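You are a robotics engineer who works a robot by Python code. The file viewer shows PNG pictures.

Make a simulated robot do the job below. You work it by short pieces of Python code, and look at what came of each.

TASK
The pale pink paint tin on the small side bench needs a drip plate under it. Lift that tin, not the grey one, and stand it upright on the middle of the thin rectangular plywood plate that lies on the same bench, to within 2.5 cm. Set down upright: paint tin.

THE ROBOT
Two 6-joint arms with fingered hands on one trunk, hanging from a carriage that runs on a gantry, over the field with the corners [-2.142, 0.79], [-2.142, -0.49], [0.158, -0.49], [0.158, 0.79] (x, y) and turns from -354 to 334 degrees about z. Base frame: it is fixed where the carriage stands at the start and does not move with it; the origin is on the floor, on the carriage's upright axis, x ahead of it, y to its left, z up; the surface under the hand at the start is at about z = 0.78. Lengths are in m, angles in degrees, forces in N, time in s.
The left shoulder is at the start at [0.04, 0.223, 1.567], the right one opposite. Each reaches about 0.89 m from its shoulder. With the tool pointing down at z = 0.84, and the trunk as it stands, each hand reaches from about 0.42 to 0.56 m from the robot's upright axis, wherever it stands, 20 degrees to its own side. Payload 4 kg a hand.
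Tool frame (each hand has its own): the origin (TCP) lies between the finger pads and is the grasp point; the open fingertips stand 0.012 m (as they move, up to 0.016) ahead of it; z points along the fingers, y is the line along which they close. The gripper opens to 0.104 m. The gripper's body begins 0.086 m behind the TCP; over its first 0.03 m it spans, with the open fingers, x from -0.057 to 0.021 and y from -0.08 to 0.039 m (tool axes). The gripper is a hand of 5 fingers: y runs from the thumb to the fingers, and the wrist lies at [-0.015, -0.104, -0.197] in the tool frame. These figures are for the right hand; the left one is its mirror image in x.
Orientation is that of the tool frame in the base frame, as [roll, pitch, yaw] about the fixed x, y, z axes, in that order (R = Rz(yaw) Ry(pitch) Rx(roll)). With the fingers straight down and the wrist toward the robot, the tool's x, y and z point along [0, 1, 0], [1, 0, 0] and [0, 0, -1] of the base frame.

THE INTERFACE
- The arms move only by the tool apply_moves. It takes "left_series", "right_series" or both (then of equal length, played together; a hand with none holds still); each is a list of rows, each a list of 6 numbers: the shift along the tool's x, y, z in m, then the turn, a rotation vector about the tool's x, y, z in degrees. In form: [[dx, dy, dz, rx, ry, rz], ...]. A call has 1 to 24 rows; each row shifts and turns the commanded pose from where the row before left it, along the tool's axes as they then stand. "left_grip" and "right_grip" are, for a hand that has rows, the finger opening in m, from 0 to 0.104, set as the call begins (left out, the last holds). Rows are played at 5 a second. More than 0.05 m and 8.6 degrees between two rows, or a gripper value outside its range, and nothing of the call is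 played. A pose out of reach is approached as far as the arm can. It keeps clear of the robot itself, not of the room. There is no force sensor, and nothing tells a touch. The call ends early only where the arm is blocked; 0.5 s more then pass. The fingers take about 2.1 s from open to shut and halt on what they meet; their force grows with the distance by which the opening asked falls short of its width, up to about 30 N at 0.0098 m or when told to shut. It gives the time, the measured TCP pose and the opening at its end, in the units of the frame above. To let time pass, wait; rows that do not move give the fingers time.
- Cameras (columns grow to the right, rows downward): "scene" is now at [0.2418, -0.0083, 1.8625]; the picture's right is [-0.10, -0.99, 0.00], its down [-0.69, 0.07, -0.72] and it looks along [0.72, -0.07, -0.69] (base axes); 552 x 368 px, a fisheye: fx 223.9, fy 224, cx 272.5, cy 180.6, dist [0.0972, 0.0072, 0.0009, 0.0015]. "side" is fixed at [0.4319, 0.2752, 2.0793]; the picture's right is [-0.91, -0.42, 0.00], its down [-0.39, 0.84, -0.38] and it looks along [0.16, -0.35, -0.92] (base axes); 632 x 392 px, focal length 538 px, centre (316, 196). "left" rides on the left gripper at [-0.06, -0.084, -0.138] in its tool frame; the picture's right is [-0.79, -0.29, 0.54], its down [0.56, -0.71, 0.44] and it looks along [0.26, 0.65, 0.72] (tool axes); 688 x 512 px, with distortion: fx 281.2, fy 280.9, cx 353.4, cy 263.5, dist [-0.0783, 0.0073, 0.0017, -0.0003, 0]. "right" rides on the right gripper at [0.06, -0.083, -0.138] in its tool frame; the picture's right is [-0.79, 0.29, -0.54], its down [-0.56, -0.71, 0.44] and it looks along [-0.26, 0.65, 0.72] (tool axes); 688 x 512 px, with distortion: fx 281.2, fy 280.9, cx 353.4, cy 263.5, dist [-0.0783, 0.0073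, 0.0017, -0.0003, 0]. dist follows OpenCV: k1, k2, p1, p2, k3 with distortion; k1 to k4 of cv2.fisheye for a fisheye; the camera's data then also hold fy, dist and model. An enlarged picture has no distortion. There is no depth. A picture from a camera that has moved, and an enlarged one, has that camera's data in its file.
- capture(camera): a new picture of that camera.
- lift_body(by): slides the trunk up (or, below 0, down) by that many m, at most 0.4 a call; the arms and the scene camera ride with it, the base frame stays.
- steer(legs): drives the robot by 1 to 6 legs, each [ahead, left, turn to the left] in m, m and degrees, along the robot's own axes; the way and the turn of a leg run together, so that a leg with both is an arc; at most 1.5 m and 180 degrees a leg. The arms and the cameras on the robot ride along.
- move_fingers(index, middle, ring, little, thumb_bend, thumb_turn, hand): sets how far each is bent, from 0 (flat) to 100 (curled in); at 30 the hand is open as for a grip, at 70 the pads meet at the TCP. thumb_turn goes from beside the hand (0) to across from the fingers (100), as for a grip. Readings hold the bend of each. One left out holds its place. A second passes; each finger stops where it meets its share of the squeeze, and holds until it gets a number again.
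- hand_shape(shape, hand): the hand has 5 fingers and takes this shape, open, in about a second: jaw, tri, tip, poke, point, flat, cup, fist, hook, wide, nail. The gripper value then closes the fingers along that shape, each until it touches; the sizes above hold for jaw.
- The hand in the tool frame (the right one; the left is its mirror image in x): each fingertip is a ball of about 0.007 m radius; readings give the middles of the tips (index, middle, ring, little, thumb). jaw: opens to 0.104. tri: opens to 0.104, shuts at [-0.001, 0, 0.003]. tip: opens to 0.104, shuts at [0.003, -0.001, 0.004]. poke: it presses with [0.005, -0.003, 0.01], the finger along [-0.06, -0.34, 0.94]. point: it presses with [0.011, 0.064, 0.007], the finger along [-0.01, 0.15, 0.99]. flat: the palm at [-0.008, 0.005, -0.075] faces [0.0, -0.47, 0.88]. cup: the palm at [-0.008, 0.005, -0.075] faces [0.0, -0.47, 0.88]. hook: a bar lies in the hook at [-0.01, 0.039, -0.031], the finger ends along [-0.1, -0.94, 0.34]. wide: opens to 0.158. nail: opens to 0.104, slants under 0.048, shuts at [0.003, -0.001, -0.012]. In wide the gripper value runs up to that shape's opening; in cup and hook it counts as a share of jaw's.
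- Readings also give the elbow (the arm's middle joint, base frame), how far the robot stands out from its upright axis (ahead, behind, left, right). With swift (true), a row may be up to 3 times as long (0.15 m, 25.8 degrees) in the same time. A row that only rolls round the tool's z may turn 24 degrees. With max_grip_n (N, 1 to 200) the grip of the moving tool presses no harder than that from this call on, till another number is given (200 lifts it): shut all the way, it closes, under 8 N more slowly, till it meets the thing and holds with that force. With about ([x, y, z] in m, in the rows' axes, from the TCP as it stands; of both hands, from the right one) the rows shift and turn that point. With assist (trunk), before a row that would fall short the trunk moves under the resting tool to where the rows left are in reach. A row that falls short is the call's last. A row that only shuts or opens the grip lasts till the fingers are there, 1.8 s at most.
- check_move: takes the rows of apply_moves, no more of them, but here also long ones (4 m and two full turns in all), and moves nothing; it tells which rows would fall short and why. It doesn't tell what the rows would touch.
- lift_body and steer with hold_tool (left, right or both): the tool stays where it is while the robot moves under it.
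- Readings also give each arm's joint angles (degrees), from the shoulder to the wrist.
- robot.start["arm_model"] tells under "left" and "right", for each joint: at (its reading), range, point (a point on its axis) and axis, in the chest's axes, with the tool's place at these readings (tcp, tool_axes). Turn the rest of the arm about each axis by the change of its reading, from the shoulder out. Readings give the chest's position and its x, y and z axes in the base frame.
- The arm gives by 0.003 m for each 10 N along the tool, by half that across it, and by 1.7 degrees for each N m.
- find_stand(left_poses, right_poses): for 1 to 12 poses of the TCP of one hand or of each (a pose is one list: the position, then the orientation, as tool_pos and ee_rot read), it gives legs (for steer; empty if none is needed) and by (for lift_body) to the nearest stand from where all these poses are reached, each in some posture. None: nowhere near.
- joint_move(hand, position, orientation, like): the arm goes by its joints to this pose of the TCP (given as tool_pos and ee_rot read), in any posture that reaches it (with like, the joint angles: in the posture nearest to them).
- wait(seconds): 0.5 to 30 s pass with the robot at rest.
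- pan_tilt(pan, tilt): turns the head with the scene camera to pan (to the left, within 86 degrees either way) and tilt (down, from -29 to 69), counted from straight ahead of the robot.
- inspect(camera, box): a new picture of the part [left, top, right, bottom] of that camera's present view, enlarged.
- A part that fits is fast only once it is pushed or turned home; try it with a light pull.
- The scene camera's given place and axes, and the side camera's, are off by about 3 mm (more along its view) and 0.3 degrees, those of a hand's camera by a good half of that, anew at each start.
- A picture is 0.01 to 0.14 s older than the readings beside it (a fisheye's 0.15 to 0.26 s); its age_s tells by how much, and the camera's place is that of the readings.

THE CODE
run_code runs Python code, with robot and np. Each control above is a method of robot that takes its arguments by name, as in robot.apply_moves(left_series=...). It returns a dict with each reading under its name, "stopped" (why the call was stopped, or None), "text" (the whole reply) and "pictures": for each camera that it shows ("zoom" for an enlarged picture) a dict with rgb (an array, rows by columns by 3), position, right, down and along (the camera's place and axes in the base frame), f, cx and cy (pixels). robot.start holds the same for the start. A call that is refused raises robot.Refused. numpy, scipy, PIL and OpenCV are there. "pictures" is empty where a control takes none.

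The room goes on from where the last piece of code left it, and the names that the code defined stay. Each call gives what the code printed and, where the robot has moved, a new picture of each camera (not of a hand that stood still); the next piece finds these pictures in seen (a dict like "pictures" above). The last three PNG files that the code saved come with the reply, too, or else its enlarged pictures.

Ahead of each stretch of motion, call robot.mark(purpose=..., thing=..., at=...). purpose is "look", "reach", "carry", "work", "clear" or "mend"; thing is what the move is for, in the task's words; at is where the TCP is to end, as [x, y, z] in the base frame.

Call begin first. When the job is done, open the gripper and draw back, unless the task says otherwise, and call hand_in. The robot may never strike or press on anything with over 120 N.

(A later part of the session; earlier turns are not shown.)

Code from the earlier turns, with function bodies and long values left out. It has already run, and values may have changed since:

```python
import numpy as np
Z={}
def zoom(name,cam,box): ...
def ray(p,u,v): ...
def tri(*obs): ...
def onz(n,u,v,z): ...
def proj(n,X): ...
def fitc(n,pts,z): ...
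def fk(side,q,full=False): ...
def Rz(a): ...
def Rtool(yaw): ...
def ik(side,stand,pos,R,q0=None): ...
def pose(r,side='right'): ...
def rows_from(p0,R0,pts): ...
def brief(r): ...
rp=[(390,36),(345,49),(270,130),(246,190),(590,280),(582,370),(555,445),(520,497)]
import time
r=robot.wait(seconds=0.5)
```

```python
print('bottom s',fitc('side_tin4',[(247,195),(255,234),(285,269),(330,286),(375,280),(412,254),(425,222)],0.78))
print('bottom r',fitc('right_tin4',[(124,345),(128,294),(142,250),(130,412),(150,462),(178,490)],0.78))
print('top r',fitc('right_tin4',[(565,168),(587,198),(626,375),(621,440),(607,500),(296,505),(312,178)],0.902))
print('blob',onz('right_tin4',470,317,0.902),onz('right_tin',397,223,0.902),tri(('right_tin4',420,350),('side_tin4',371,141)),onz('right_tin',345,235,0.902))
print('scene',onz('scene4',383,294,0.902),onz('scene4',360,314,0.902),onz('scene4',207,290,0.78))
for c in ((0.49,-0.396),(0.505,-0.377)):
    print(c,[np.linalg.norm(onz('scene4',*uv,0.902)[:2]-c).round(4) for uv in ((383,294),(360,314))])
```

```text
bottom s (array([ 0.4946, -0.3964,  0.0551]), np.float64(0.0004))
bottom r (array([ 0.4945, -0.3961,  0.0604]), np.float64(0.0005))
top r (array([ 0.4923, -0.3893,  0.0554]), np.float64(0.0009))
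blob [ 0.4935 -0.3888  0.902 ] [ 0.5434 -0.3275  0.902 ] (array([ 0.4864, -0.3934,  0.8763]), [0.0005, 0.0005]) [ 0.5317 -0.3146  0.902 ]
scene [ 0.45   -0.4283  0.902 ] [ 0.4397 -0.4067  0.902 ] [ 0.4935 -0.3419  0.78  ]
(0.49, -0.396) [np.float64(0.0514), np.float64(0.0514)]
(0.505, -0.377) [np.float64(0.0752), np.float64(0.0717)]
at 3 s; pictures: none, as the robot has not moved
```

```python
tin=np.array([0.493,-0.391])
G=np.array([tin[0],tin[1]+0.008,0.871])
p0,R0=pose(r)
pts=[]
for sxy,z in zip((0.25,0.62,0.9,1,1,1,1),(0.9355,0.934,0.929,0.917,0.898,0.88,0.871)):
    pts.append((np.r_[p0[:2]+(G[:2]-p0[:2])*sxy,z],Rtool(90)))
rows=rows_from(p0,R0,pts)
c=robot.check_move(right_series=rows);print(c['text'])
if 'every row is in reach' in c['text']:
    robot.mark(purpose='reach',thing='pale pink paint tin',at=G.tolist())
    r=robot.apply_moves(right_series=rows); brief(r)
    zoom('a','side',[350,105,450,205])
    zoom('b','right',[200,150,520,480])
```

```text
every row is in reach
right fingertips at the last pose, as now bent (base frame): [[0.578, -0.37, 0.888], [0.579, -0.394, 0.887], [0.579, -0.418, 0.891], [0.571, -0.444, 0.911], [0.409, -0.384, 0.884]]
stopped None
clock 4.9
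right_tool_pos [0.4926, -0.3826, 0.8714]
right_ee_rot [-179.9, 0.0, 90.0]
right_gripper_width 0.1547
right_bend [11.0, 14.0, 10.0, 0.0, 0.0, 96.0]
right_fingertips [[0.0137, 0.0852, -0.0168], [-0.0101, 0.0858, -0.0156], [-0.0337, 0.0861, -0.019], [-0.0597, 0.0775, -0.0394], [-0.0004, -0.084, -0.0143]]
right_joint angles [13.0, 11.7, 0.0, 49.2, 24.3, -26.9, -17.1]
left_tool_pos [0.6066, 0.142, 0.9807]
robot x, y, heading [-0.0006, -0.0013, 0.2]
chest position [0.0002, -0.0009, 1.5669]
a {'position': array([0.4319, 0.2752, 2.0793]), 'right': array([-0.908 , -0.4189,  0.    ]), 'down': array([-0.3871,  0.8391, -0.3822]), 'along': array([ 0.1601, -0.3471, -0.9241]), 'f': 2110.9, 'cx': -13.3, 'cy': 356.7, 'age_s': 0.084, 'rgb': (392, 632, 3)}
b {'position': array([ 0.4096, -0.3221,  1.0102]), 'right': array([ 0.2888, -0.7891,  0.5421]), 'down': array([-0.7062, -0.5579, -0.436 ]), 'along': array([ 0.6465, -0.2569, -0.7183]), 'f': 406.2, 'cx': 332.8, 'cy': 171.9, 'age_s': 0.042, 'rgb': (510, 688, 3)}
at 5 s; pictures: scene, right, side, a.png, b.png
```

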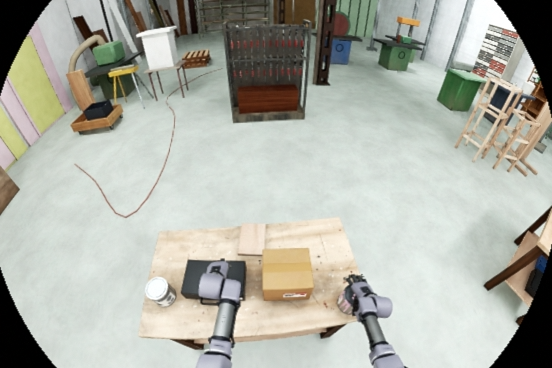

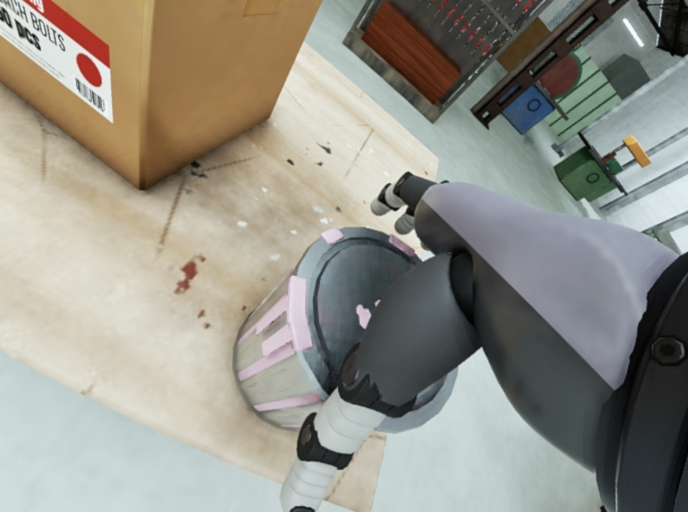

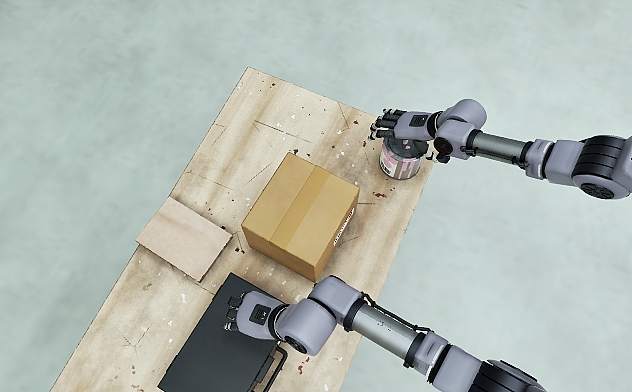

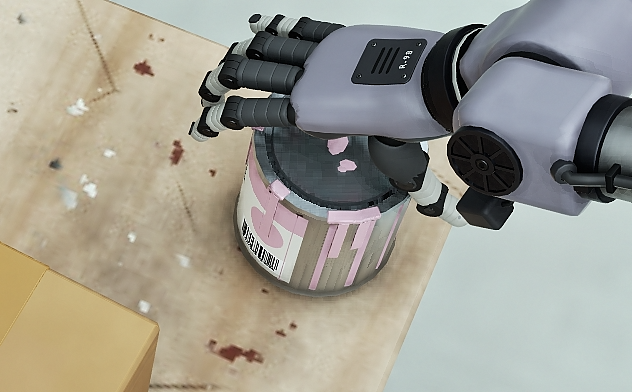

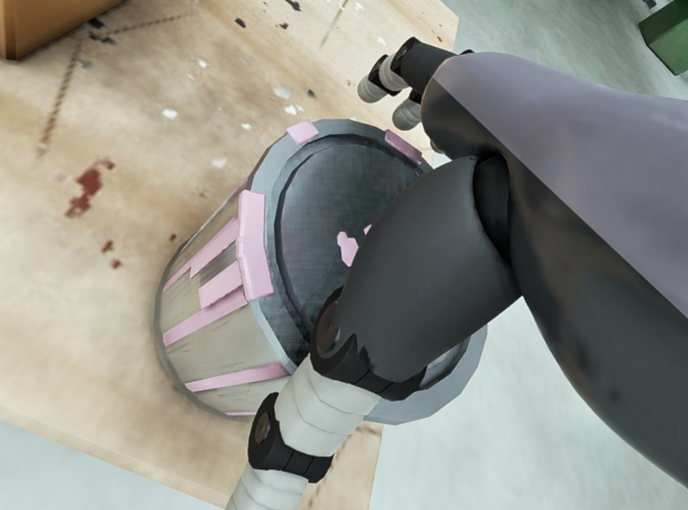

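```python
bp=[(350,119),(322,120),(272,146),(250,182),(256,326),(280,370),(395,424),(432,416),(462,391),(482,352)]
for z in (0.898,0.902,0.906): print(z,fitc('b',bp,z))
print(onz('a',337,145,0.902),onz('a',347,165,0.902),onz('b',347,248,0.902))
print('bottom',fitc('a',[(234,215),(241,250),(268,281),(308,296),(350,290),(383,268)],0.78))
```

```text
0.898 (array([ 0.4931, -0.3919,  0.0567]), np.float64(0.0015))
0.902 (array([ 0.4901, -0.3894,  0.0547]), np.float64(0.0014))
0.906 (array([ 0.4871, -0.3869,  0.0527]), np.float64(0.0014))
[ 0.496  -0.3904  0.902 ] [ 0.4852 -0.3798  0.902 ] [ 0.4822 -0.376   0.902 ]
bottom (array([ 0.4948, -0.3972,  0.0556]), np.float64(0.0008))
at 5 s; pictures: none, as the robot has not moved
```

```python
robot.mark(purpose='reach',thing='pale pink paint tin',at=G.tolist())
r=robot.apply_moves(right_series=[[0,0,0,0,0,0]],right_grip=0.0); brief(r); print(r['text'])
zoom('a','side',[350,105,450,205])
zoom('b','right',[200,150,520,480])
```

```text
stopped None
clock 7.0
right_tool_pos [0.494, -0.3823, 0.8713]
right_ee_rot [180.0, 0.0, 90.0]
right_gripper_width 0.1257
right_bend [28.0, 29.0, 30.0, 32.0, 0.0, 96.0]
right_fingertips [[0.0116, 0.0638, -0.0005], [-0.0105, 0.0609, 0.0034], [-0.0311, 0.0603, 0.0001], [-0.0543, 0.0542, -0.0184], [-0.0004, -0.0781, -0.0089]]
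right_joint angles [12.9, 11.7, 0.0, 49.5, 24.1, -26.9, -16.9]
left_tool_pos [0.6068, 0.1421, 0.9808]
robot x, y, heading [-0.0006, -0.0013, 0.2]
chest position [0.0003, -0.0009, 1.5669]
clock: 7.0
left_tool_pos: [0.6068, 0.1421, 0.9808]
left_ee_rot: [179.9, 0.0, 90.0]
left_gripper_width: 0.1037
left_shape: jaw
left_bend: [30.0, 30.0, 30.0, 30.0, 30.0, 98.0]
left_fingertips: [[-0.0114, 0.0573, 0.0035], [0.0106, 0.0587, 0.0036], [0.0307, 0.0589, -0.0003], [0.0554, 0.0547, -0.0186], [0.0001, -0.0592, 0.002]]
left_joint angles: [23.6, -13.1, 0.0, 51.6, -20.2, -39.7, 12.8]
left_elbow: [0.2029, 0.1459, 1.2731]
right_tool_pos: [0.494, -0.3823, 0.8713]
right_ee_rot: [180.0, 0.0, 90.0]
right_gripper_width: 0.1257
right_shape: wide
right_bend: [28.0, 29.0, 30.0, 32.0, 0.0, 96.0]
right_fingertips: [[0.0116, 0.0638, -0.0005], [-0.0105, 0.0609, 0.0034], [-0.0311, 0.0603, 0.0001], [-0.0543, 0.0542, -0.0184], [-0.0004, -0.0781, -0.0089]]
right_joint angles: [12.9, 11.7, 0.0, 49.5, 24.1, -26.9, -16.9]
right_elbow: [0.1451, -0.2919, 1.2451]
right joints allow a turn about the tool's z of: [10.0, -30.0]
trunk travel left (down, up): [-0.74, 0.06]
robot x, y, heading: [-0.0006, -0.0013, 0.2]
stands out: [0.682, 0.094, 0.29, 0.445]
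chest position: [0.0003, -0.0009, 1.5669]
chest axes: [[1.0, 0.0001, 0.0002], [-0.0001, 1.0, 0.0], [-0.0002, 0.0, 1.0]]
head pan, tilt: [-5.8, 43.8]
a {'position': array([0.4319, 0.2752, 2.0793]), 'right': array([-0.908 , -0.4189,  0.    ]), 'down': array([-0.3871,  0.8391, -0.3822]), 'along': array([ 0.1601, -0.3471, -0.9241]), 'f': 2110.9, 'cx': -13.3, 'cy': 356.7, 'age_s': 0.115, 'rgb': (392, 632, 3)}
b {'position': array([ 0.4107, -0.3229,  1.0107]), 'right': array([ 0.2871, -0.7892,  0.5431]), 'down': array([-0.707 , -0.5571, -0.4358]), 'along': array([ 0.6464, -0.2587, -0.7178]), 'f': 406.2, 'cx': 332.8, 'cy': 171.9, 'age_s': 0.04, 'rgb': (510, 688, 3)}
at 7 s; pictures: scene, right, side, a.png, b.png
```

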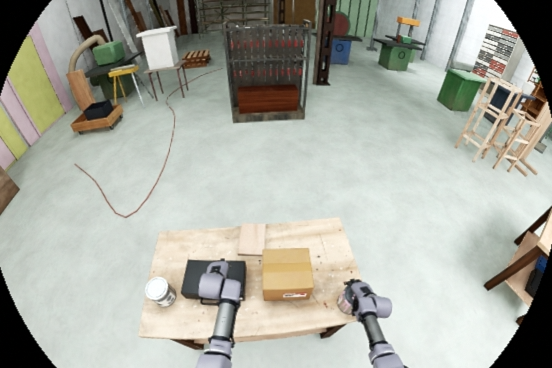

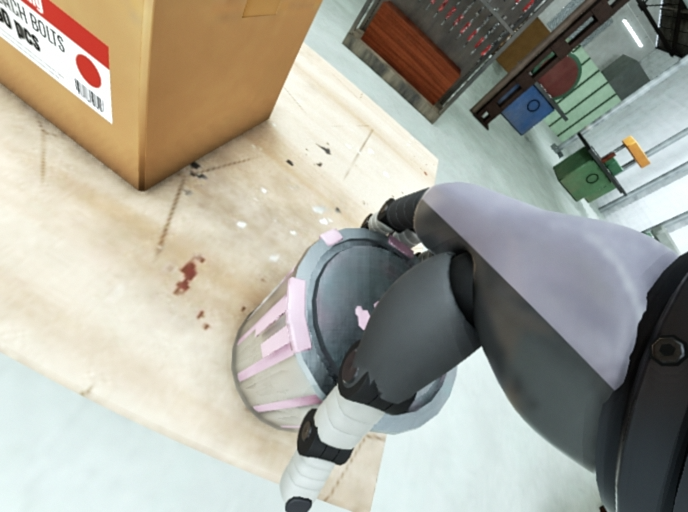

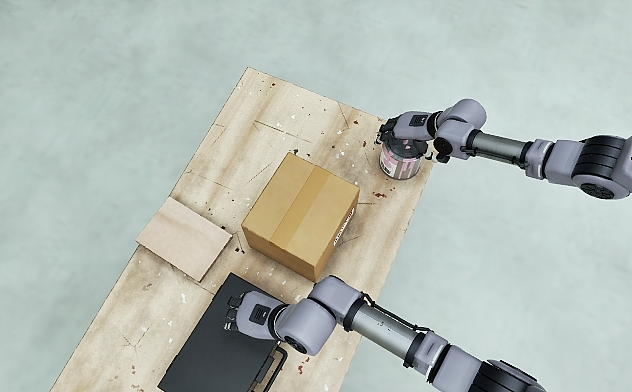

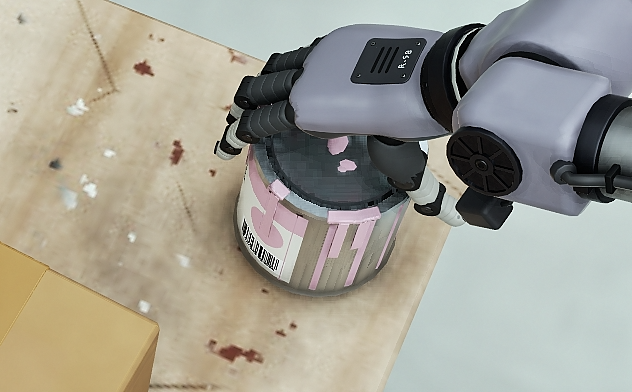

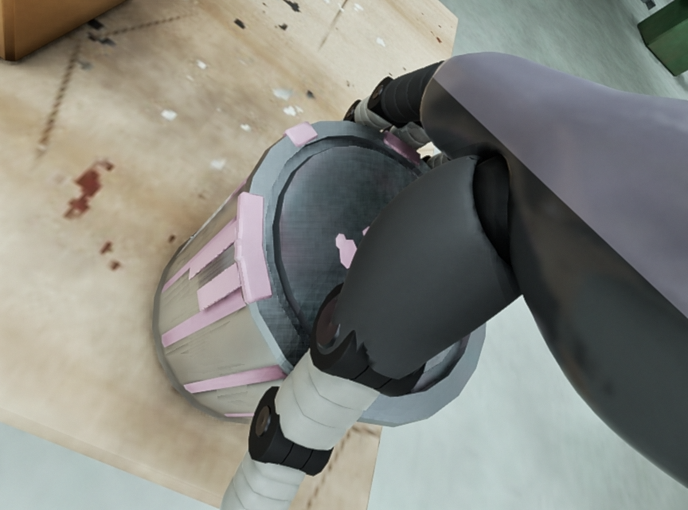

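```python
zoom('a','side',[402,132,446,176])
zoom('b','right',[240,320,440,512])
zoom('c','scene',[330,275,380,325])
```

```text
a {'position': array([0.4319, 0.2752, 2.0793]), 'right': array([-0.908 , -0.4189,  0.    ]), 'down': array([-0.3871,  0.8391, -0.3822]), 'along': array([ 0.1601, -0.3471, -0.9241]), 'f': 4797.6, 'cx': -646.2, 'cy': 570.2, 'age_s': 0.115, 'rgb': (392, 632, 3)}
b {'position': array([ 0.4107, -0.3229,  1.0107]), 'right': array([ 0.2871, -0.7892,  0.5431]), 'down': array([-0.707 , -0.5571, -0.4358]), 'along': array([ 0.6464, -0.2587, -0.7178]), 'f': 678.1, 'cx': 379.1, 'cy': -136.7, 'age_s': 0.04, 'rgb': (510, 688, 3)}
c {'position': array([ 0.2419, -0.0083,  1.8626]), 'right': array([-1.012e-01, -9.949e-01, -1.000e-04]), 'down': array([-0.6889,  0.0702, -0.7215]), 'along': array([ 0.7178, -0.073 , -0.6925]), 'f': 1761.2, 'cx': -463.7, 'cy': -788.2, 'age_s': 0.23, 'rgb': (552, 552, 3)}
at 7 s; pictures: a.png, b.png, c.png
```

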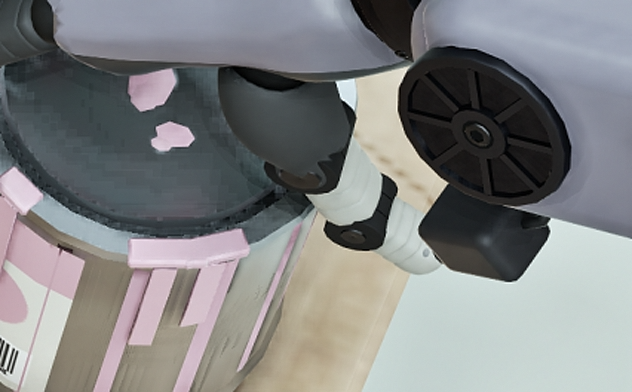

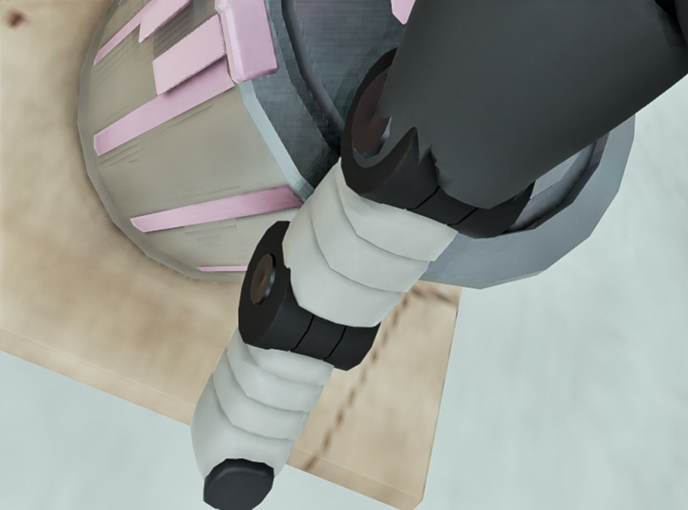

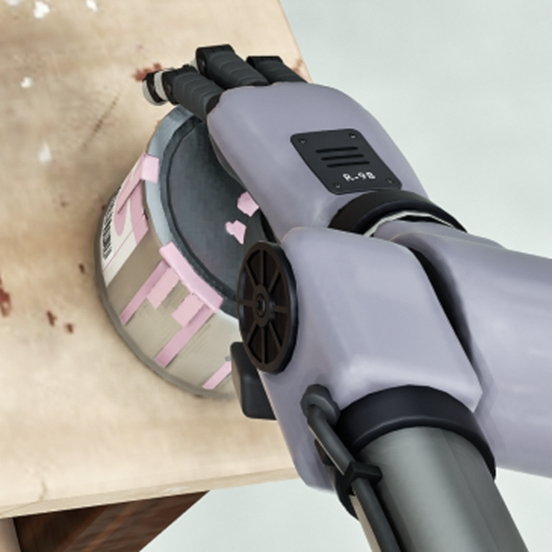

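```python
p,R=pose(r)
def onx(n,u,v,x):
    o,d=ray(Z[n],u,v);o=R.T@(o-p);d=R.T@d
    return (o+d*(x-o[0])/d[0]).round(4)
print('MCP',onx('a',305,176,0.012),onx('b',368,118,0.012))
print('IP',onx('a',350,237,0.010),onx('b',263,277,0.010))
print('tip',onx('b',238,485,0.0))
print('base',onx('a',275,80,0.012))
print('rim tool',R.T@(np.array([0.491,-0.390,0.902])-p))
```

```text
MCP [ 0.012  -0.0467 -0.0534] [ 0.012  -0.0441 -0.0467]
IP [ 0.01   -0.0641 -0.0276] [ 0.01   -0.0656 -0.0246]
tip [-0.     -0.0893 -0.0186]
base [ 0.012  -0.0303 -0.0949]
rim tool [-0.0077 -0.003  -0.0307]
at 7 s; pictures: none, as the robot has not moved
```

```python
zoom('lt','left',[260,300,470,480])
zoom('lf','left',[250,170,390,300])
zoom('ls','side',[205,270,305,350])
```

```text
lt {'position': array([0.5218, 0.0823, 1.1206]), 'right': array([-0.2897, -0.789 , -0.5419]), 'down': array([-0.705 ,  0.5588, -0.4367]), 'along': array([ 0.6473,  0.2555, -0.7181]), 'f': 740.3, 'cx': 310.5, 'cy': -96.3, 'age_s': 0.024, 'rgb': (510, 688, 3)}
lf {'position': array([0.5218, 0.0823, 1.1206]), 'right': array([-0.2897, -0.789 , -0.5419]), 'down': array([-0.705 ,  0.5588, -0.4367]), 'along': array([ 0.6473,  0.2555, -0.7181]), 'f': 1081.3, 'cx': 475.7, 'cy': 367.9, 'age_s': 0.024, 'rgb': (510, 688, 3)}
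ls {'position': array([0.4319, 0.2752, 2.0793]), 'right': array([-0.908 , -0.4189,  0.    ]), 'down': array([-0.3871,  0.8391, -0.3822]), 'along': array([ 0.1601, -0.3471, -0.9241]), 'f': 2638.7, 'cx': 614.9, 'cy': -362.6, 'age_s': 0.115, 'rgb': (392, 632, 3)}
at 7 s; pictures: lt.png, lf.png, ls.png
```

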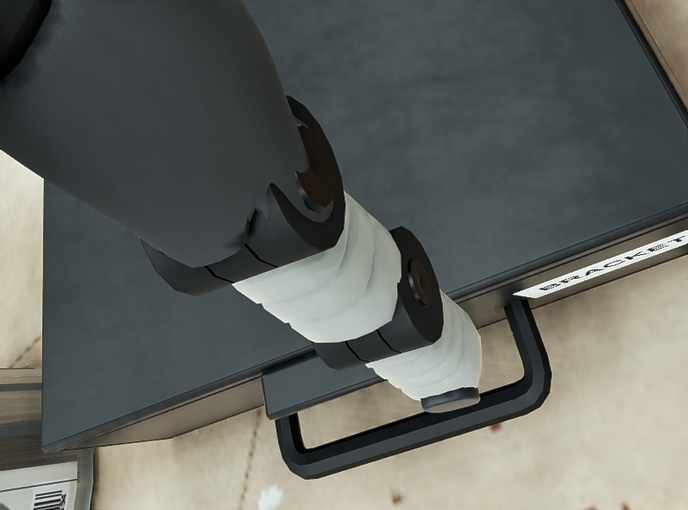

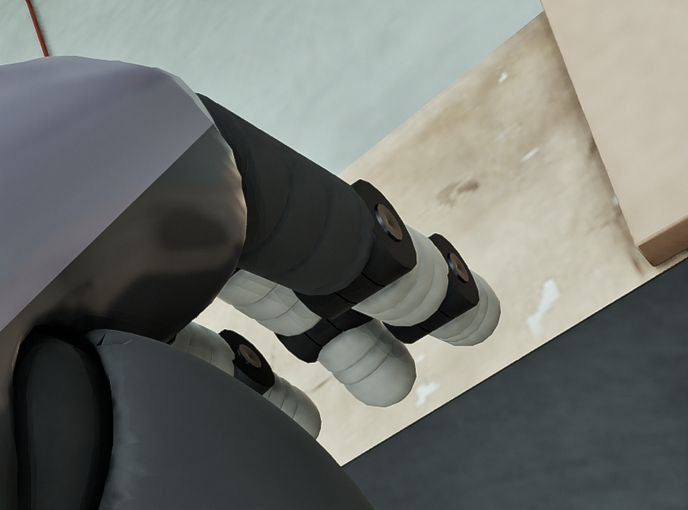

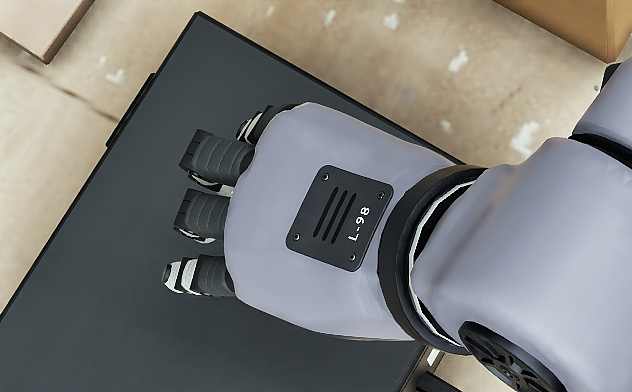

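```python
pl,Rl=pose(r,'left')
def onxl(n,u,v,x):
    o,d=ray(Z[n],u,v);o=Rl.T@(o-pl);d=Rl.T@d
    return (o+d*(x-o[0])/d[0]).round(4)
for x in (0.010,0.012,0.014):
    print(x,'jaw MCP',onxl('lt',316,168,-x-0.002),'IP',onxl('lt',421,280,-x), '| now MCP',onx('b',368,118,x+0.002),onx('a',305,176,x+0.002),'IP',onx('b',263,277,x),onx('a',350,237,x))
print('index PIP',onxl('lf',390,222,-0.020),'DIP',onxl('lf',459,267,-0.020))
def tproj(n,X,p,R): return proj(n,p+R@np.array(X)).round(0)
print(tproj('lt',[0,-0.0592,0.002],pl,Rl),tproj('lf',[-0.0114,0.0573,0.0035],pl,Rl),tproj('b',[-0.0004,-0.0781,-0.0089],p,R),tproj('a',[-0.0004,-0.0781,-0.0089],p,R))
```

```text
0.01 jaw MCP [-0.012  -0.043  -0.0464] IP [-0.01   -0.056  -0.0193] | now MCP [ 0.012  -0.0441 -0.0467] [ 0.012  -0.0467 -0.0534] IP [ 0.01   -0.0656 -0.0246] [ 0.01   -0.0641 -0.0276]
0.012 jaw MCP [-0.014  -0.0448 -0.0503] IP [-0.012  -0.0571 -0.0242] | now MCP [ 0.014  -0.0458 -0.0506] [ 0.014  -0.0468 -0.057 ] IP [ 0.012  -0.0663 -0.0293] [ 0.012  -0.0641 -0.0313]
0.014 jaw MCP [-0.016  -0.0465 -0.0543] IP [-0.014  -0.0583 -0.029 ] | now MCP [ 0.016  -0.0474 -0.0545] [ 0.016  -0.0468 -0.0606] IP [ 0.014  -0.067  -0.0339] [ 0.014  -0.0641 -0.0349]
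index PIP [-0.02    0.0406 -0.0386] DIP [-0.02    0.0475 -0.0162]
[433. 331.] [466. 312.] [245. 385.] [397. 255.]
at 7 s; pictures: none, as the robot has not moved
```

```python
G=np.array([0.486,-0.3825,0.883])
robot.mark(purpose='mend',thing='pale pink paint tin',at=G.tolist())
p0,R0=pose(r)
pts=[(p0+(G-p0)*np.array([a,a,b]),Rtool(90)) for a,b in ((0,0),(0,0.2),(0.3,0.7),(1,1))]
r=robot.apply_moves(right_series=rows_from(p0,R0,pts),right_grip=0.15); brief(r)
r=robot.apply_moves(right_series=[[0,0,0,0,0,0]],right_grip=0.0); brief(r)
zoom('a','side',[370,115,450,190])
zoom('b','right',[200,170,500,500])
```

```text
stopped None
clock 9.3
right_tool_pos [0.4865, -0.3845, 0.8822]
right_ee_rot [-179.9, 0.0, 90.0]
right_gripper_width 0.1541
right_bend [15.0, 17.0, 14.0, 2.0, 0.0, 96.0]
right_fingertips [[0.0143, 0.0803, -0.0129], [-0.0109, 0.082, -0.0119], [-0.0337, 0.0822, -0.0161], [-0.0593, 0.0729, -0.0338], [-0.0005, -0.0853, -0.0138]]
right_joint angles [9.5, 12.3, 0.0, 55.8, 22.3, -29.7, -13.9]
left_tool_pos [0.6068, 0.1421, 0.9809]
robot x, y, heading [-0.0006, -0.0013, 0.2]
chest position [0.0003, -0.0009, 1.5668]
stopped None
clock 12.2
right_tool_pos [0.4845, -0.3836, 0.8825]
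right_ee_rot [180.0, 0.0, 90.0]
right_gripper_width 0.115
right_bend [29.0, 26.0, 28.0, 30.0, 33.0, 98.0]
right_fingertips [[0.0122, 0.0639, -0.0015], [-0.0095, 0.0673, -0.0012], [-0.0297, 0.063, -0.0015], [-0.0556, 0.0539, -0.0185], [0.001, -0.052, 0.0037]]
right_joint angles [9.3, 12.3, 0.0, 56.4, 22.2, -30.0, -13.6]
left_tool_pos [0.6065, 0.1421, 0.9807]
robot x, y, heading [-0.0006, -0.0013, 0.2]
chest position [0.0001, -0.0008, 1.5669]
a {'position': array([0.4319, 0.2752, 2.0793]), 'right': array([-0.908 , -0.4189,  0.    ]), 'down': array([-0.3871,  0.8391, -0.3822]), 'along': array([ 0.1601, -0.3471, -0.9241]), 'f': 2814.6, 'cx': -175.3, 'cy': 423.4, 'age_s': 0.109, 'rgb': (392, 632, 3)}
b {'position': array([ 0.404 , -0.3226,  1.0226]), 'right': array([ 0.2882, -0.7886,  0.5431]), 'down': array([-0.7049, -0.5587, -0.437 ]), 'along': array([ 0.6481, -0.2569, -0.7169]), 'f': 405.5, 'cx': 349.2, 'cy': 139.8, 'age_s': 0.033, 'rgb': (510, 688, 3)}
at 12 s; pictures: scene, right, side, a.png, b.png
```

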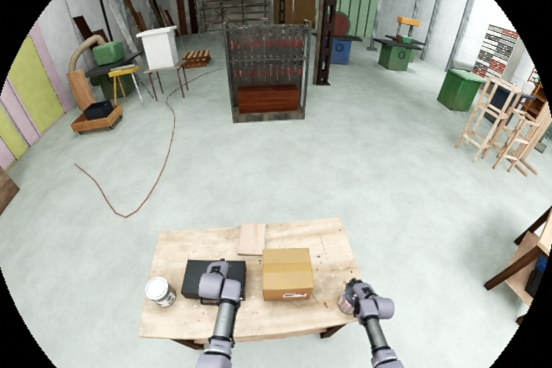

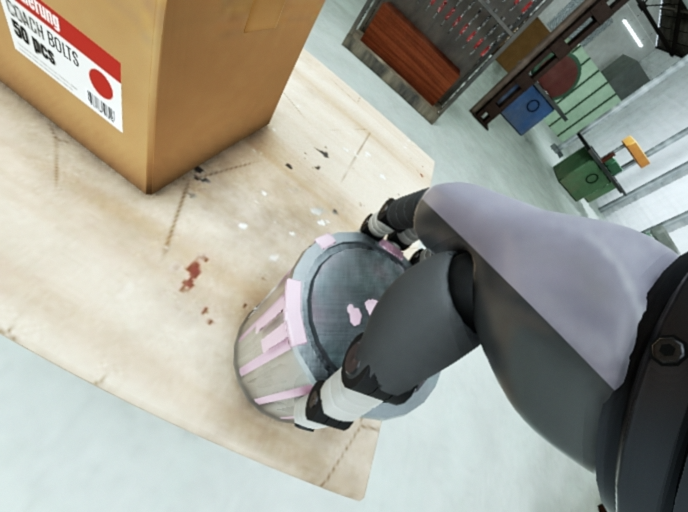

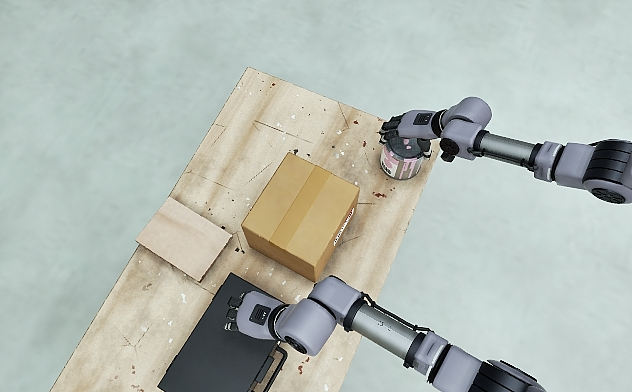

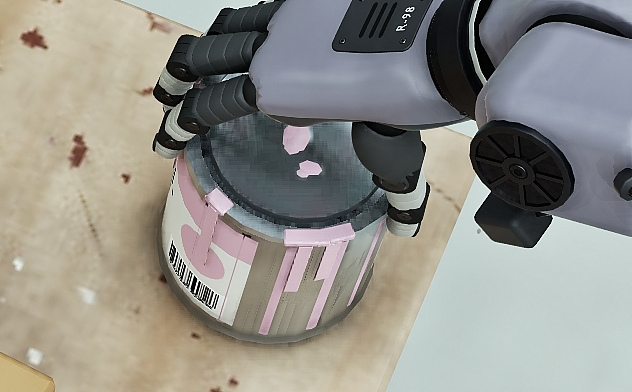

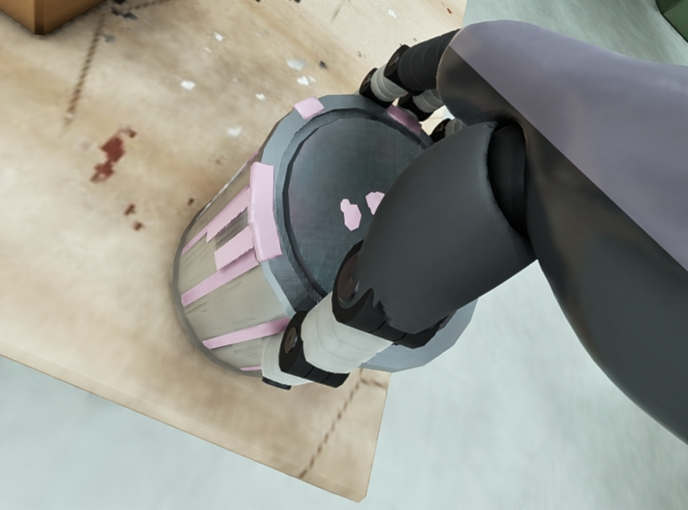

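```python
Z['held0']=Z['b']; pg,Rg=pose(r)
print('tin top',fitc('b',[(340,94),(283,119),(255,158),(270,278),(292,309),(395,371),(430,364),(455,345),(473,313)],0.9))
robot.mark(purpose='carry',thing='pale pink paint tin',at=[0.485,-0.383,1.1])
r=robot.apply_moves(right_series=[[0,0,-d,0,0,0] for d in (0.004,0.008,0.012,0.012)]); brief(r)
zoom('a','side',[370,110,450,185])
zoom('b','right',[200,170,500,500])
```

```text
tin top (array([ 0.4935, -0.3923,  0.0557]), np.float64(0.0012))
stopped None
clock 14.3
right_tool_pos [0.4854, -0.3827, 0.9175]
right_ee_rot [-179.8, -0.1, 90.0]
right_gripper_width 0.1064
right_bend [29.0, 26.0, 28.0, 29.0, 34.0, 98.0]
right_fingertips [[0.012, 0.0623, -0.0013], [-0.0096, 0.0667, 0.0001], [-0.0311, 0.0631, -0.0012], [-0.0559, 0.0553, -0.0194], [-0.0004, -0.0531, 0.0024]]
right_joint angles [5.6, 13.5, 0.0, 67.4, 19.5, -37.0, -8.6]
left_tool_pos [0.6062, 0.1424, 0.9807]
robot x, y, heading [-0.0006, -0.0013, 0.2]
chest position [0.0, -0.0007, 1.5668]
a {'position': array([0.4319, 0.2752, 2.0793]), 'right': array([-0.908 , -0.4189,  0.    ]), 'down': array([-0.3871,  0.8391, -0.3822]), 'along': array([ 0.1601, -0.3471, -0.9241]), 'f': 2814.6, 'cx': -175.3, 'cy': 449.5, 'age_s': 0.09, 'rgb': (392, 632, 3)}
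b {'position': array([ 0.4027, -0.323 ,  1.0576]), 'right': array([ 0.289 , -0.7897,  0.5411]), 'down': array([-0.7065, -0.5574, -0.4361]), 'along': array([ 0.6461, -0.2563, -0.719 ]), 'f': 405.5, 'cx': 349.2, 'cy': 139.8, 'age_s': 0.048, 'rgb': (510, 688, 3)}
at 14 s; pictures: scene, right, side, a.png, b.png
```

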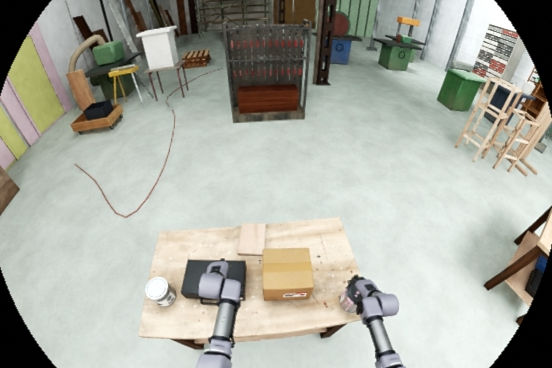

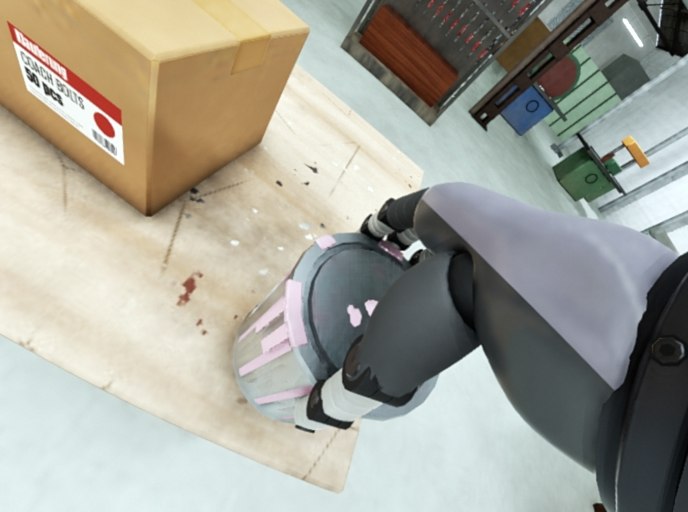

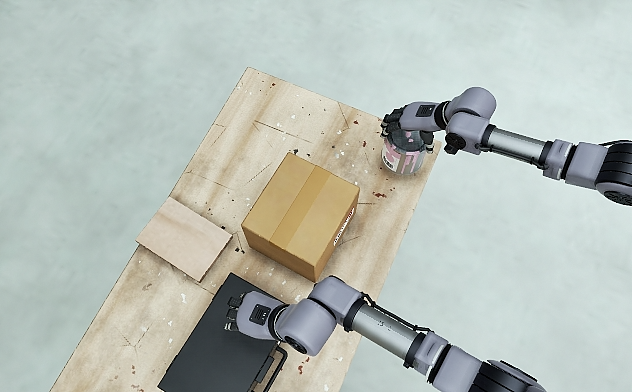

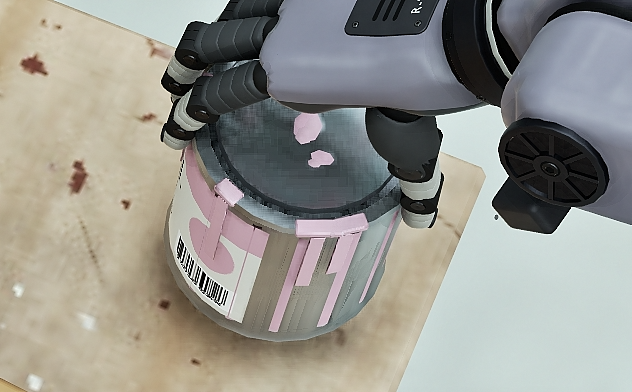

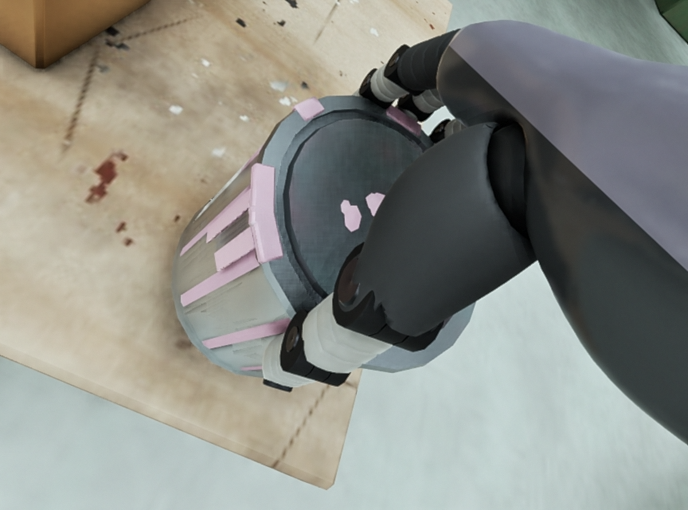

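```python
for st in ((0.155,-0.02,50),(0.155,0.02,50),(0.145,-0.08,50)):
  for h in (0.06,0.08,0.1):
    for yaw in (115,125,140):
        print(st,h,yaw,ik('right',(*st,1.567-h),[0.90,0.035,0.90],Rtool(yaw),[15,20,0,50,10,-40,10]))
p0,R0=pose(r)
top=np.array([0.515,-0.40,1.095])
pts=[(p0+(top-p0)*np.array([a,a,b]),Rtool(90)) for a,b in ((0,0.08),(0.08,0.26),(0.28,0.5),(0.56,0.73),(0.83,0.91),(1,1))]
robot.mark(purpose='carry',thing='pale pink paint tin',at=top.tolist())
r=robot.apply_moves(right_series=rows_from(p0,R0,pts)); brief(r)
zoom('b','right',[200,170,500,500])
```

```text
(0.155, -0.02, 50) 0.06 115 (array([ 17.3,  23.1,   0. ,  50.6,  13.1, -34.8,  16.2]), 0.0)
(0.155, -0.02, 50) 0.06 125 (array([ 17.9,  25.2,   0. ,  50.7,  26.8, -35.1,  -2.4]), 0.0)
(0.155, -0.02, 50) 0.06 140 (array([ 21.2,  28.3,   0. ,  46.6,  46.7, -38.7, -31.3]), 0.0)
(0.155, -0.02, 50) 0.08 115 (array([ 15.1,  24.3,   0. ,  57.2,  13.2, -39.1,  18. ]), 0.0)
(0.155, -0.02, 50) 0.08 125 (array([ 15.4,  26.5,   0. ,  57.2,  25.7, -38.9,   0.9]), 0.0)
(0.155, -0.02, 50) 0.08 140 (array([ 18.1,  29.5,   0. ,  54. ,  44.4, -41.8, -25.7]), 0.0)
(0.155, -0.02, 50) 0.1 115 (array([ 13.3,  25.6,   0. ,  62.8,  13.6, -43.1,  19.4]), 0.0)
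(0.155, -0.02, 50) 0.1 125 (array([ 13.5,  27.8,   0. ,  62.9,  25.2, -42.4,   3.7]), 0.0)
(0.155, -0.02, 50) 0.1 140 (array([ 15.8,  30.9,   0. ,  60.1,  43. , -44.6, -21.4]), 0.0)
(0.155, 0.02, 50) 0.06 115 (array([ 12.2,  26.9,   0. ,  55. ,  18.3, -34.7,  15.2]), 0.0)
(0.155, 0.02, 50) 0.06 125 (array([ 12.9,  29.1,   0. ,  54.7,  32.2, -34.9,  -3.6]), 0.0)
(0.155, 0.02, 50) 0.06 140 (array([ 16.4,  32.1,   0. ,  50.2,  52.4, -38.9, -32.8]), 0.0)
(0.155, 0.02, 50) 0.08 115 (array([ 10. ,  28.4,   0. ,  61.1,  18.2, -38.5,  17.5]), 0.0)
(0.155, 0.02, 50) 0.08 125 (array([ 10.4,  30.6,   0. ,  60.8,  31. , -38.2,   0.2]), 0.0)
(0.155, 0.02, 50) 0.08 140 (array([ 13.2,  33.6,   0. ,  57.2,  50.2, -41.3, -27.1]), 0.0)
(0.155, 0.02, 50) 0.1 115 (array([  8.2,  29.9,   0. ,  66.4,  18.5, -42.1,  19.5]), 0.0)
(0.155, 0.02, 50) 0.1 125 (array([  8.4,  32.2,   0. ,  66.1,  30.4, -41.2,   3.4]), 0.0)
(0.155, 0.02, 50) 0.1 140 (array([ 10.8,  35.3,   0. ,  63. ,  48.9, -43.5, -22.4]), 0.0)
(0.145, -0.08, 50) 0.06 115 (array([ 29.3,  18.1,   0. ,  35. ,   6.5, -30.2,  16.4]), 0.0)
(0.145, -0.08, 50) 0.06 125 (array([ 30.1,  20. ,   0. ,  35.2,  21.5, -31.1,  -4.5]), 0.0)
(0.145, -0.08, 50) 0.06 140 (array([ 36.6,  23. ,   0. ,  26.2,  44.3, -34. , -38.8]), 0.0)
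(0.145, -0.08, 50) 0.08 115 (array([ 25.9,  18.9,   0. ,  44.3,   6.8, -36.3,  17.7]), 0.0)
(0.145, -0.08, 50) 0.08 125 (array([ 26.4,  20.9,   0. ,  44.7,  19.8, -36.6,  -0.5]), 0.0)
(0.145, -0.08, 50) 0.08 140 (array([ 29.9,  23.8,   0. ,  40.5,  39. , -39.5, -28.8]), 0.0)
(0.145, -0.08, 50) 0.1 115 (array([ 23.7,  19.8,   0. ,  51.3,   7.3, -41.2,  18.5]), 0.0)
(0.145, -0.08, 50) 0.1 125 (array([ 24. ,  21.8,   0. ,  51.7,  19.1, -41.1,   2. ]), 0.0)
(0.145, -0.08, 50) 0.1 140 (array([ 26.6,  24.8,   0. ,  48.7,  36.7, -43.5, -23.7]), 0.0)
stopped None
clock 16.0
right_tool_pos [0.513, -0.401, 1.0953]
right_ee_rot [179.7, -0.2, 90.0]
right_gripper_width 0.1066
right_bend [30.0, 26.0, 28.0, 29.0, 34.0, 98.0]
right_fingertips [[0.0111, 0.0616, -0.0007], [-0.0105, 0.0658, -0.0002], [-0.0305, 0.0615, -0.0015], [-0.055, 0.0561, -0.0189], [-0.0004, -0.0531, 0.0024]]
right_joint angles [4.9, 23.2, 0.0, 97.6, 21.7, -64.7, 3.4]
left_tool_pos [0.6052, 0.1432, 0.9799]
robot x, y, heading [-0.0006, -0.0013, 0.2]
chest position [-0.0001, -0.0007, 1.5668]
b {'position': array([ 0.4281, -0.3402,  1.2341]), 'right': array([ 0.2854, -0.7902,  0.5424]), 'down': array([-0.7051, -0.5565, -0.4396]), 'along': array([ 0.6492, -0.257 , -0.7159]), 'f': 405.5, 'cx': 349.2, 'cy': 139.8, 'age_s': 0.046, 'rgb': (510, 688, 3)}
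at 16 s; pictures: scene, right, side, b.png
```

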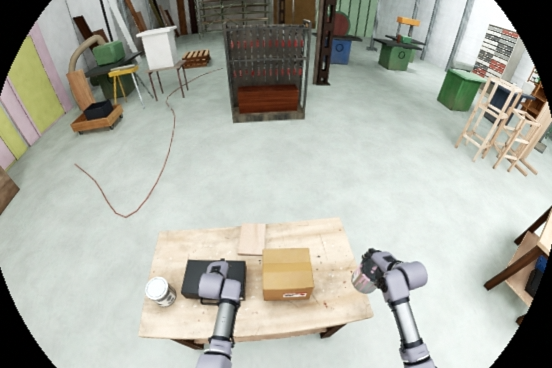

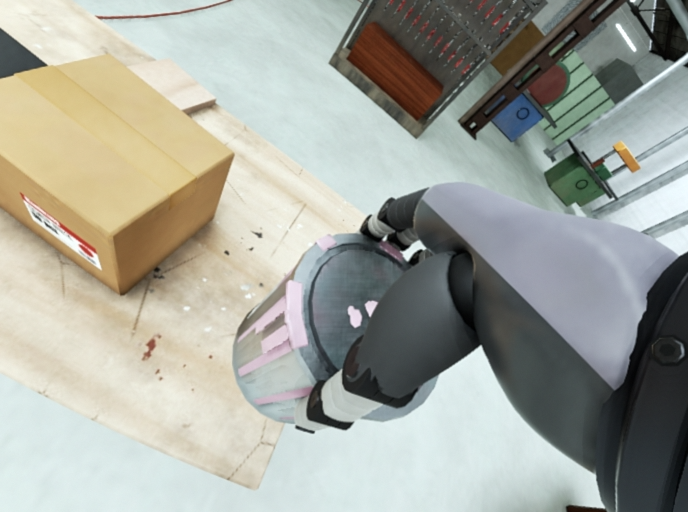

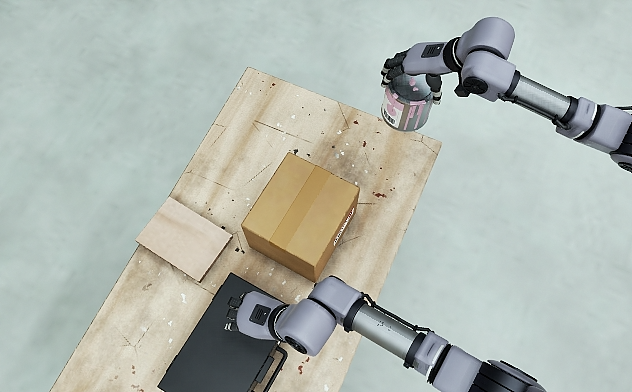

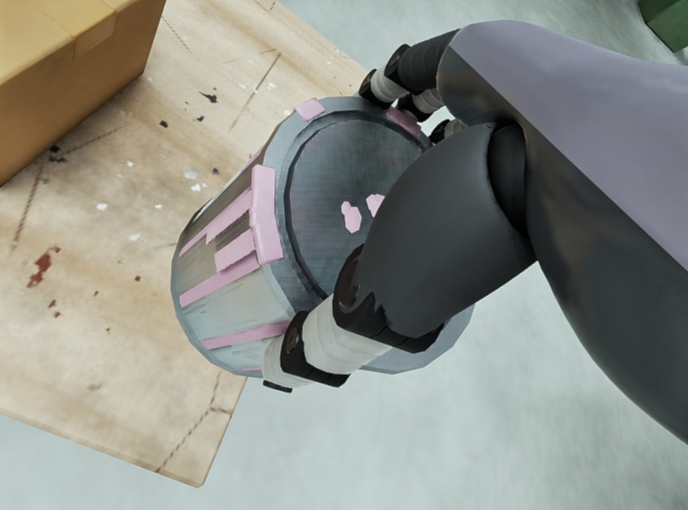

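```python
robot.mark(purpose='carry',thing='pale pink paint tin',at=[0.79,0.13,1.095])
r=robot.steer(legs=[[0.143,-0.07,50]]); brief(r)
zoom('b','right',[200,170,500,500])
```

```text
stopped None
clock 19.2
right_tool_pos [0.7905, 0.1379, 1.0954]
right_ee_rot [179.7, -0.2, 140.5]
right_gripper_width 0.1057
right_bend [30.0, 26.0, 28.0, 29.0, 35.0, 98.0]
right_fingertips [[0.0108, 0.0631, -0.0015], [-0.0105, 0.0658, -0.0002], [-0.0305, 0.0615, -0.0015], [-0.055, 0.0561, -0.0189], [-0.0004, -0.0531, 0.0024]]
right_joint angles [4.9, 23.2, 0.0, 97.5, 21.7, -64.6, 3.3]
left_tool_pos [0.4303, 0.5549, 0.98]
robot x, y, heading [0.1498, 0.0024, 50.3]
chest position [0.1533, -0.0015, 1.568]
b {'position': array([0.6904, 0.1114, 1.2352]), 'right': array([ 0.7913, -0.2832,  0.542 ]), 'down': array([-0.0193, -0.8975, -0.4406]), 'along': array([ 0.6112,  0.3382, -0.7155]), 'f': 405.5, 'cx': 349.2, 'cy': 139.8, 'age_s': 0.045, 'rgb': (510, 688, 3)}
at 19 s; pictures: scene, right, left, side, b.png
```

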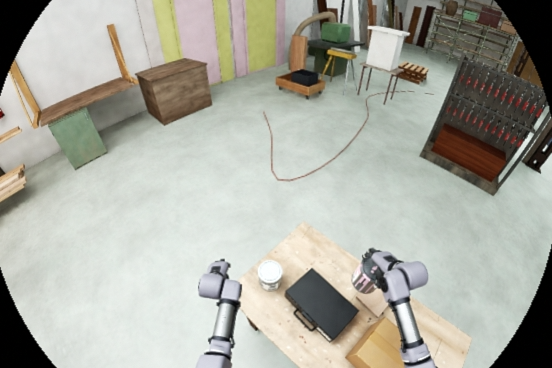

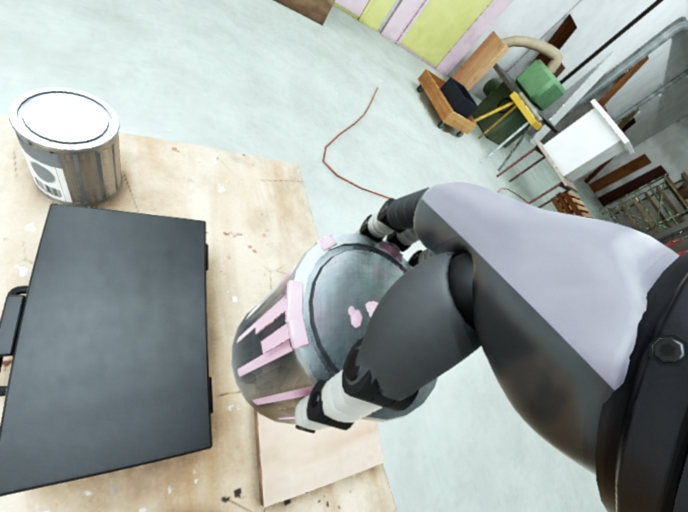

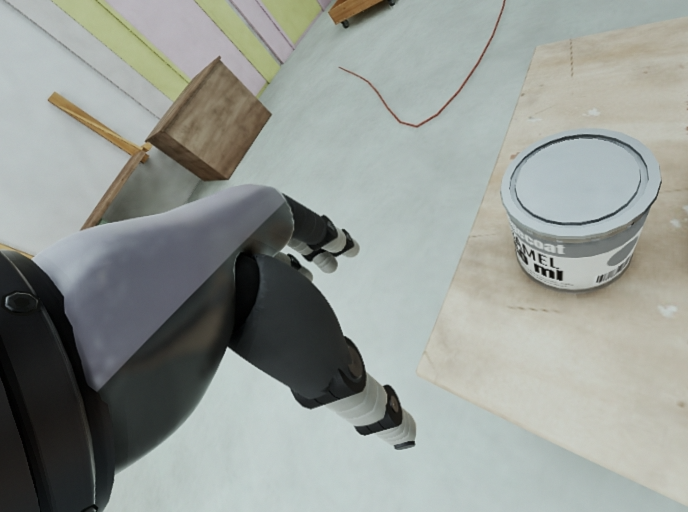

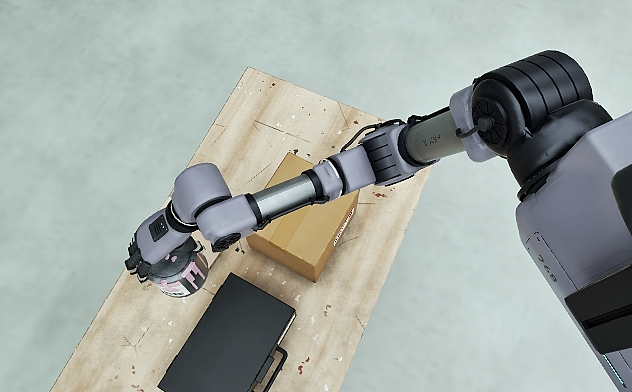

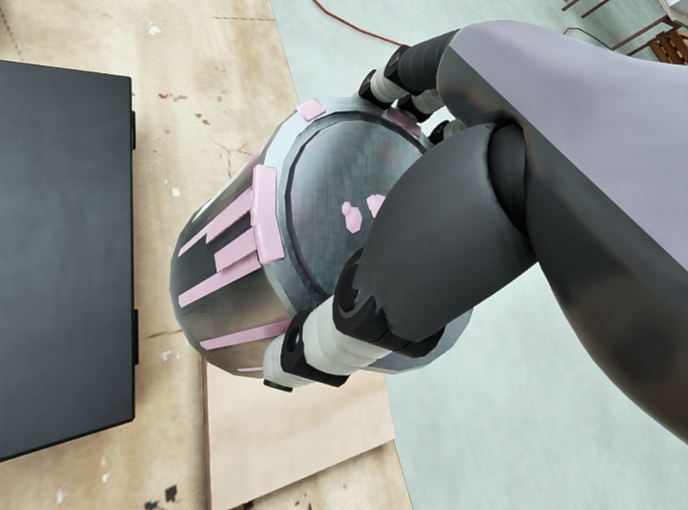

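```python
zoom('pl','right',[215,390,415,512])
p,R=pose(r)
for X in ([0.7978,-0.0228,0.798],[0.9952,-0.0485,0.798],[0.7737,0.0022,0.779]): print(proj('pl',X).round(0))
print('case corner',onz('b',134,421,0.8603))
print('tin top',fitc('b',[(340,97),(283,122),(255,161),(271,281),(292,311),(395,373),(428,366),(453,347),(472,315)],p[2]+0.0165))
```

```text
pl {'position': array([0.6904, 0.1114, 1.2352]), 'right': array([ 0.7913, -0.2832,  0.542 ]), 'down': array([-0.0193, -0.8975, -0.4406]), 'along': array([ 0.6112,  0.3382, -0.7155]), 'f': 894.3, 'cx': 478.2, 'cy': -378.8, 'age_s': 0.045, 'rgb': (510, 688, 3)}
[172. 456.]
[578. 285.]
[ 83. 403.]
case corner [0.7414 0.073  0.8603]
tin top (array([0.8012, 0.1357, 0.0554]), np.float64(0.0012))
at 19 s; pictures: pl.png
```

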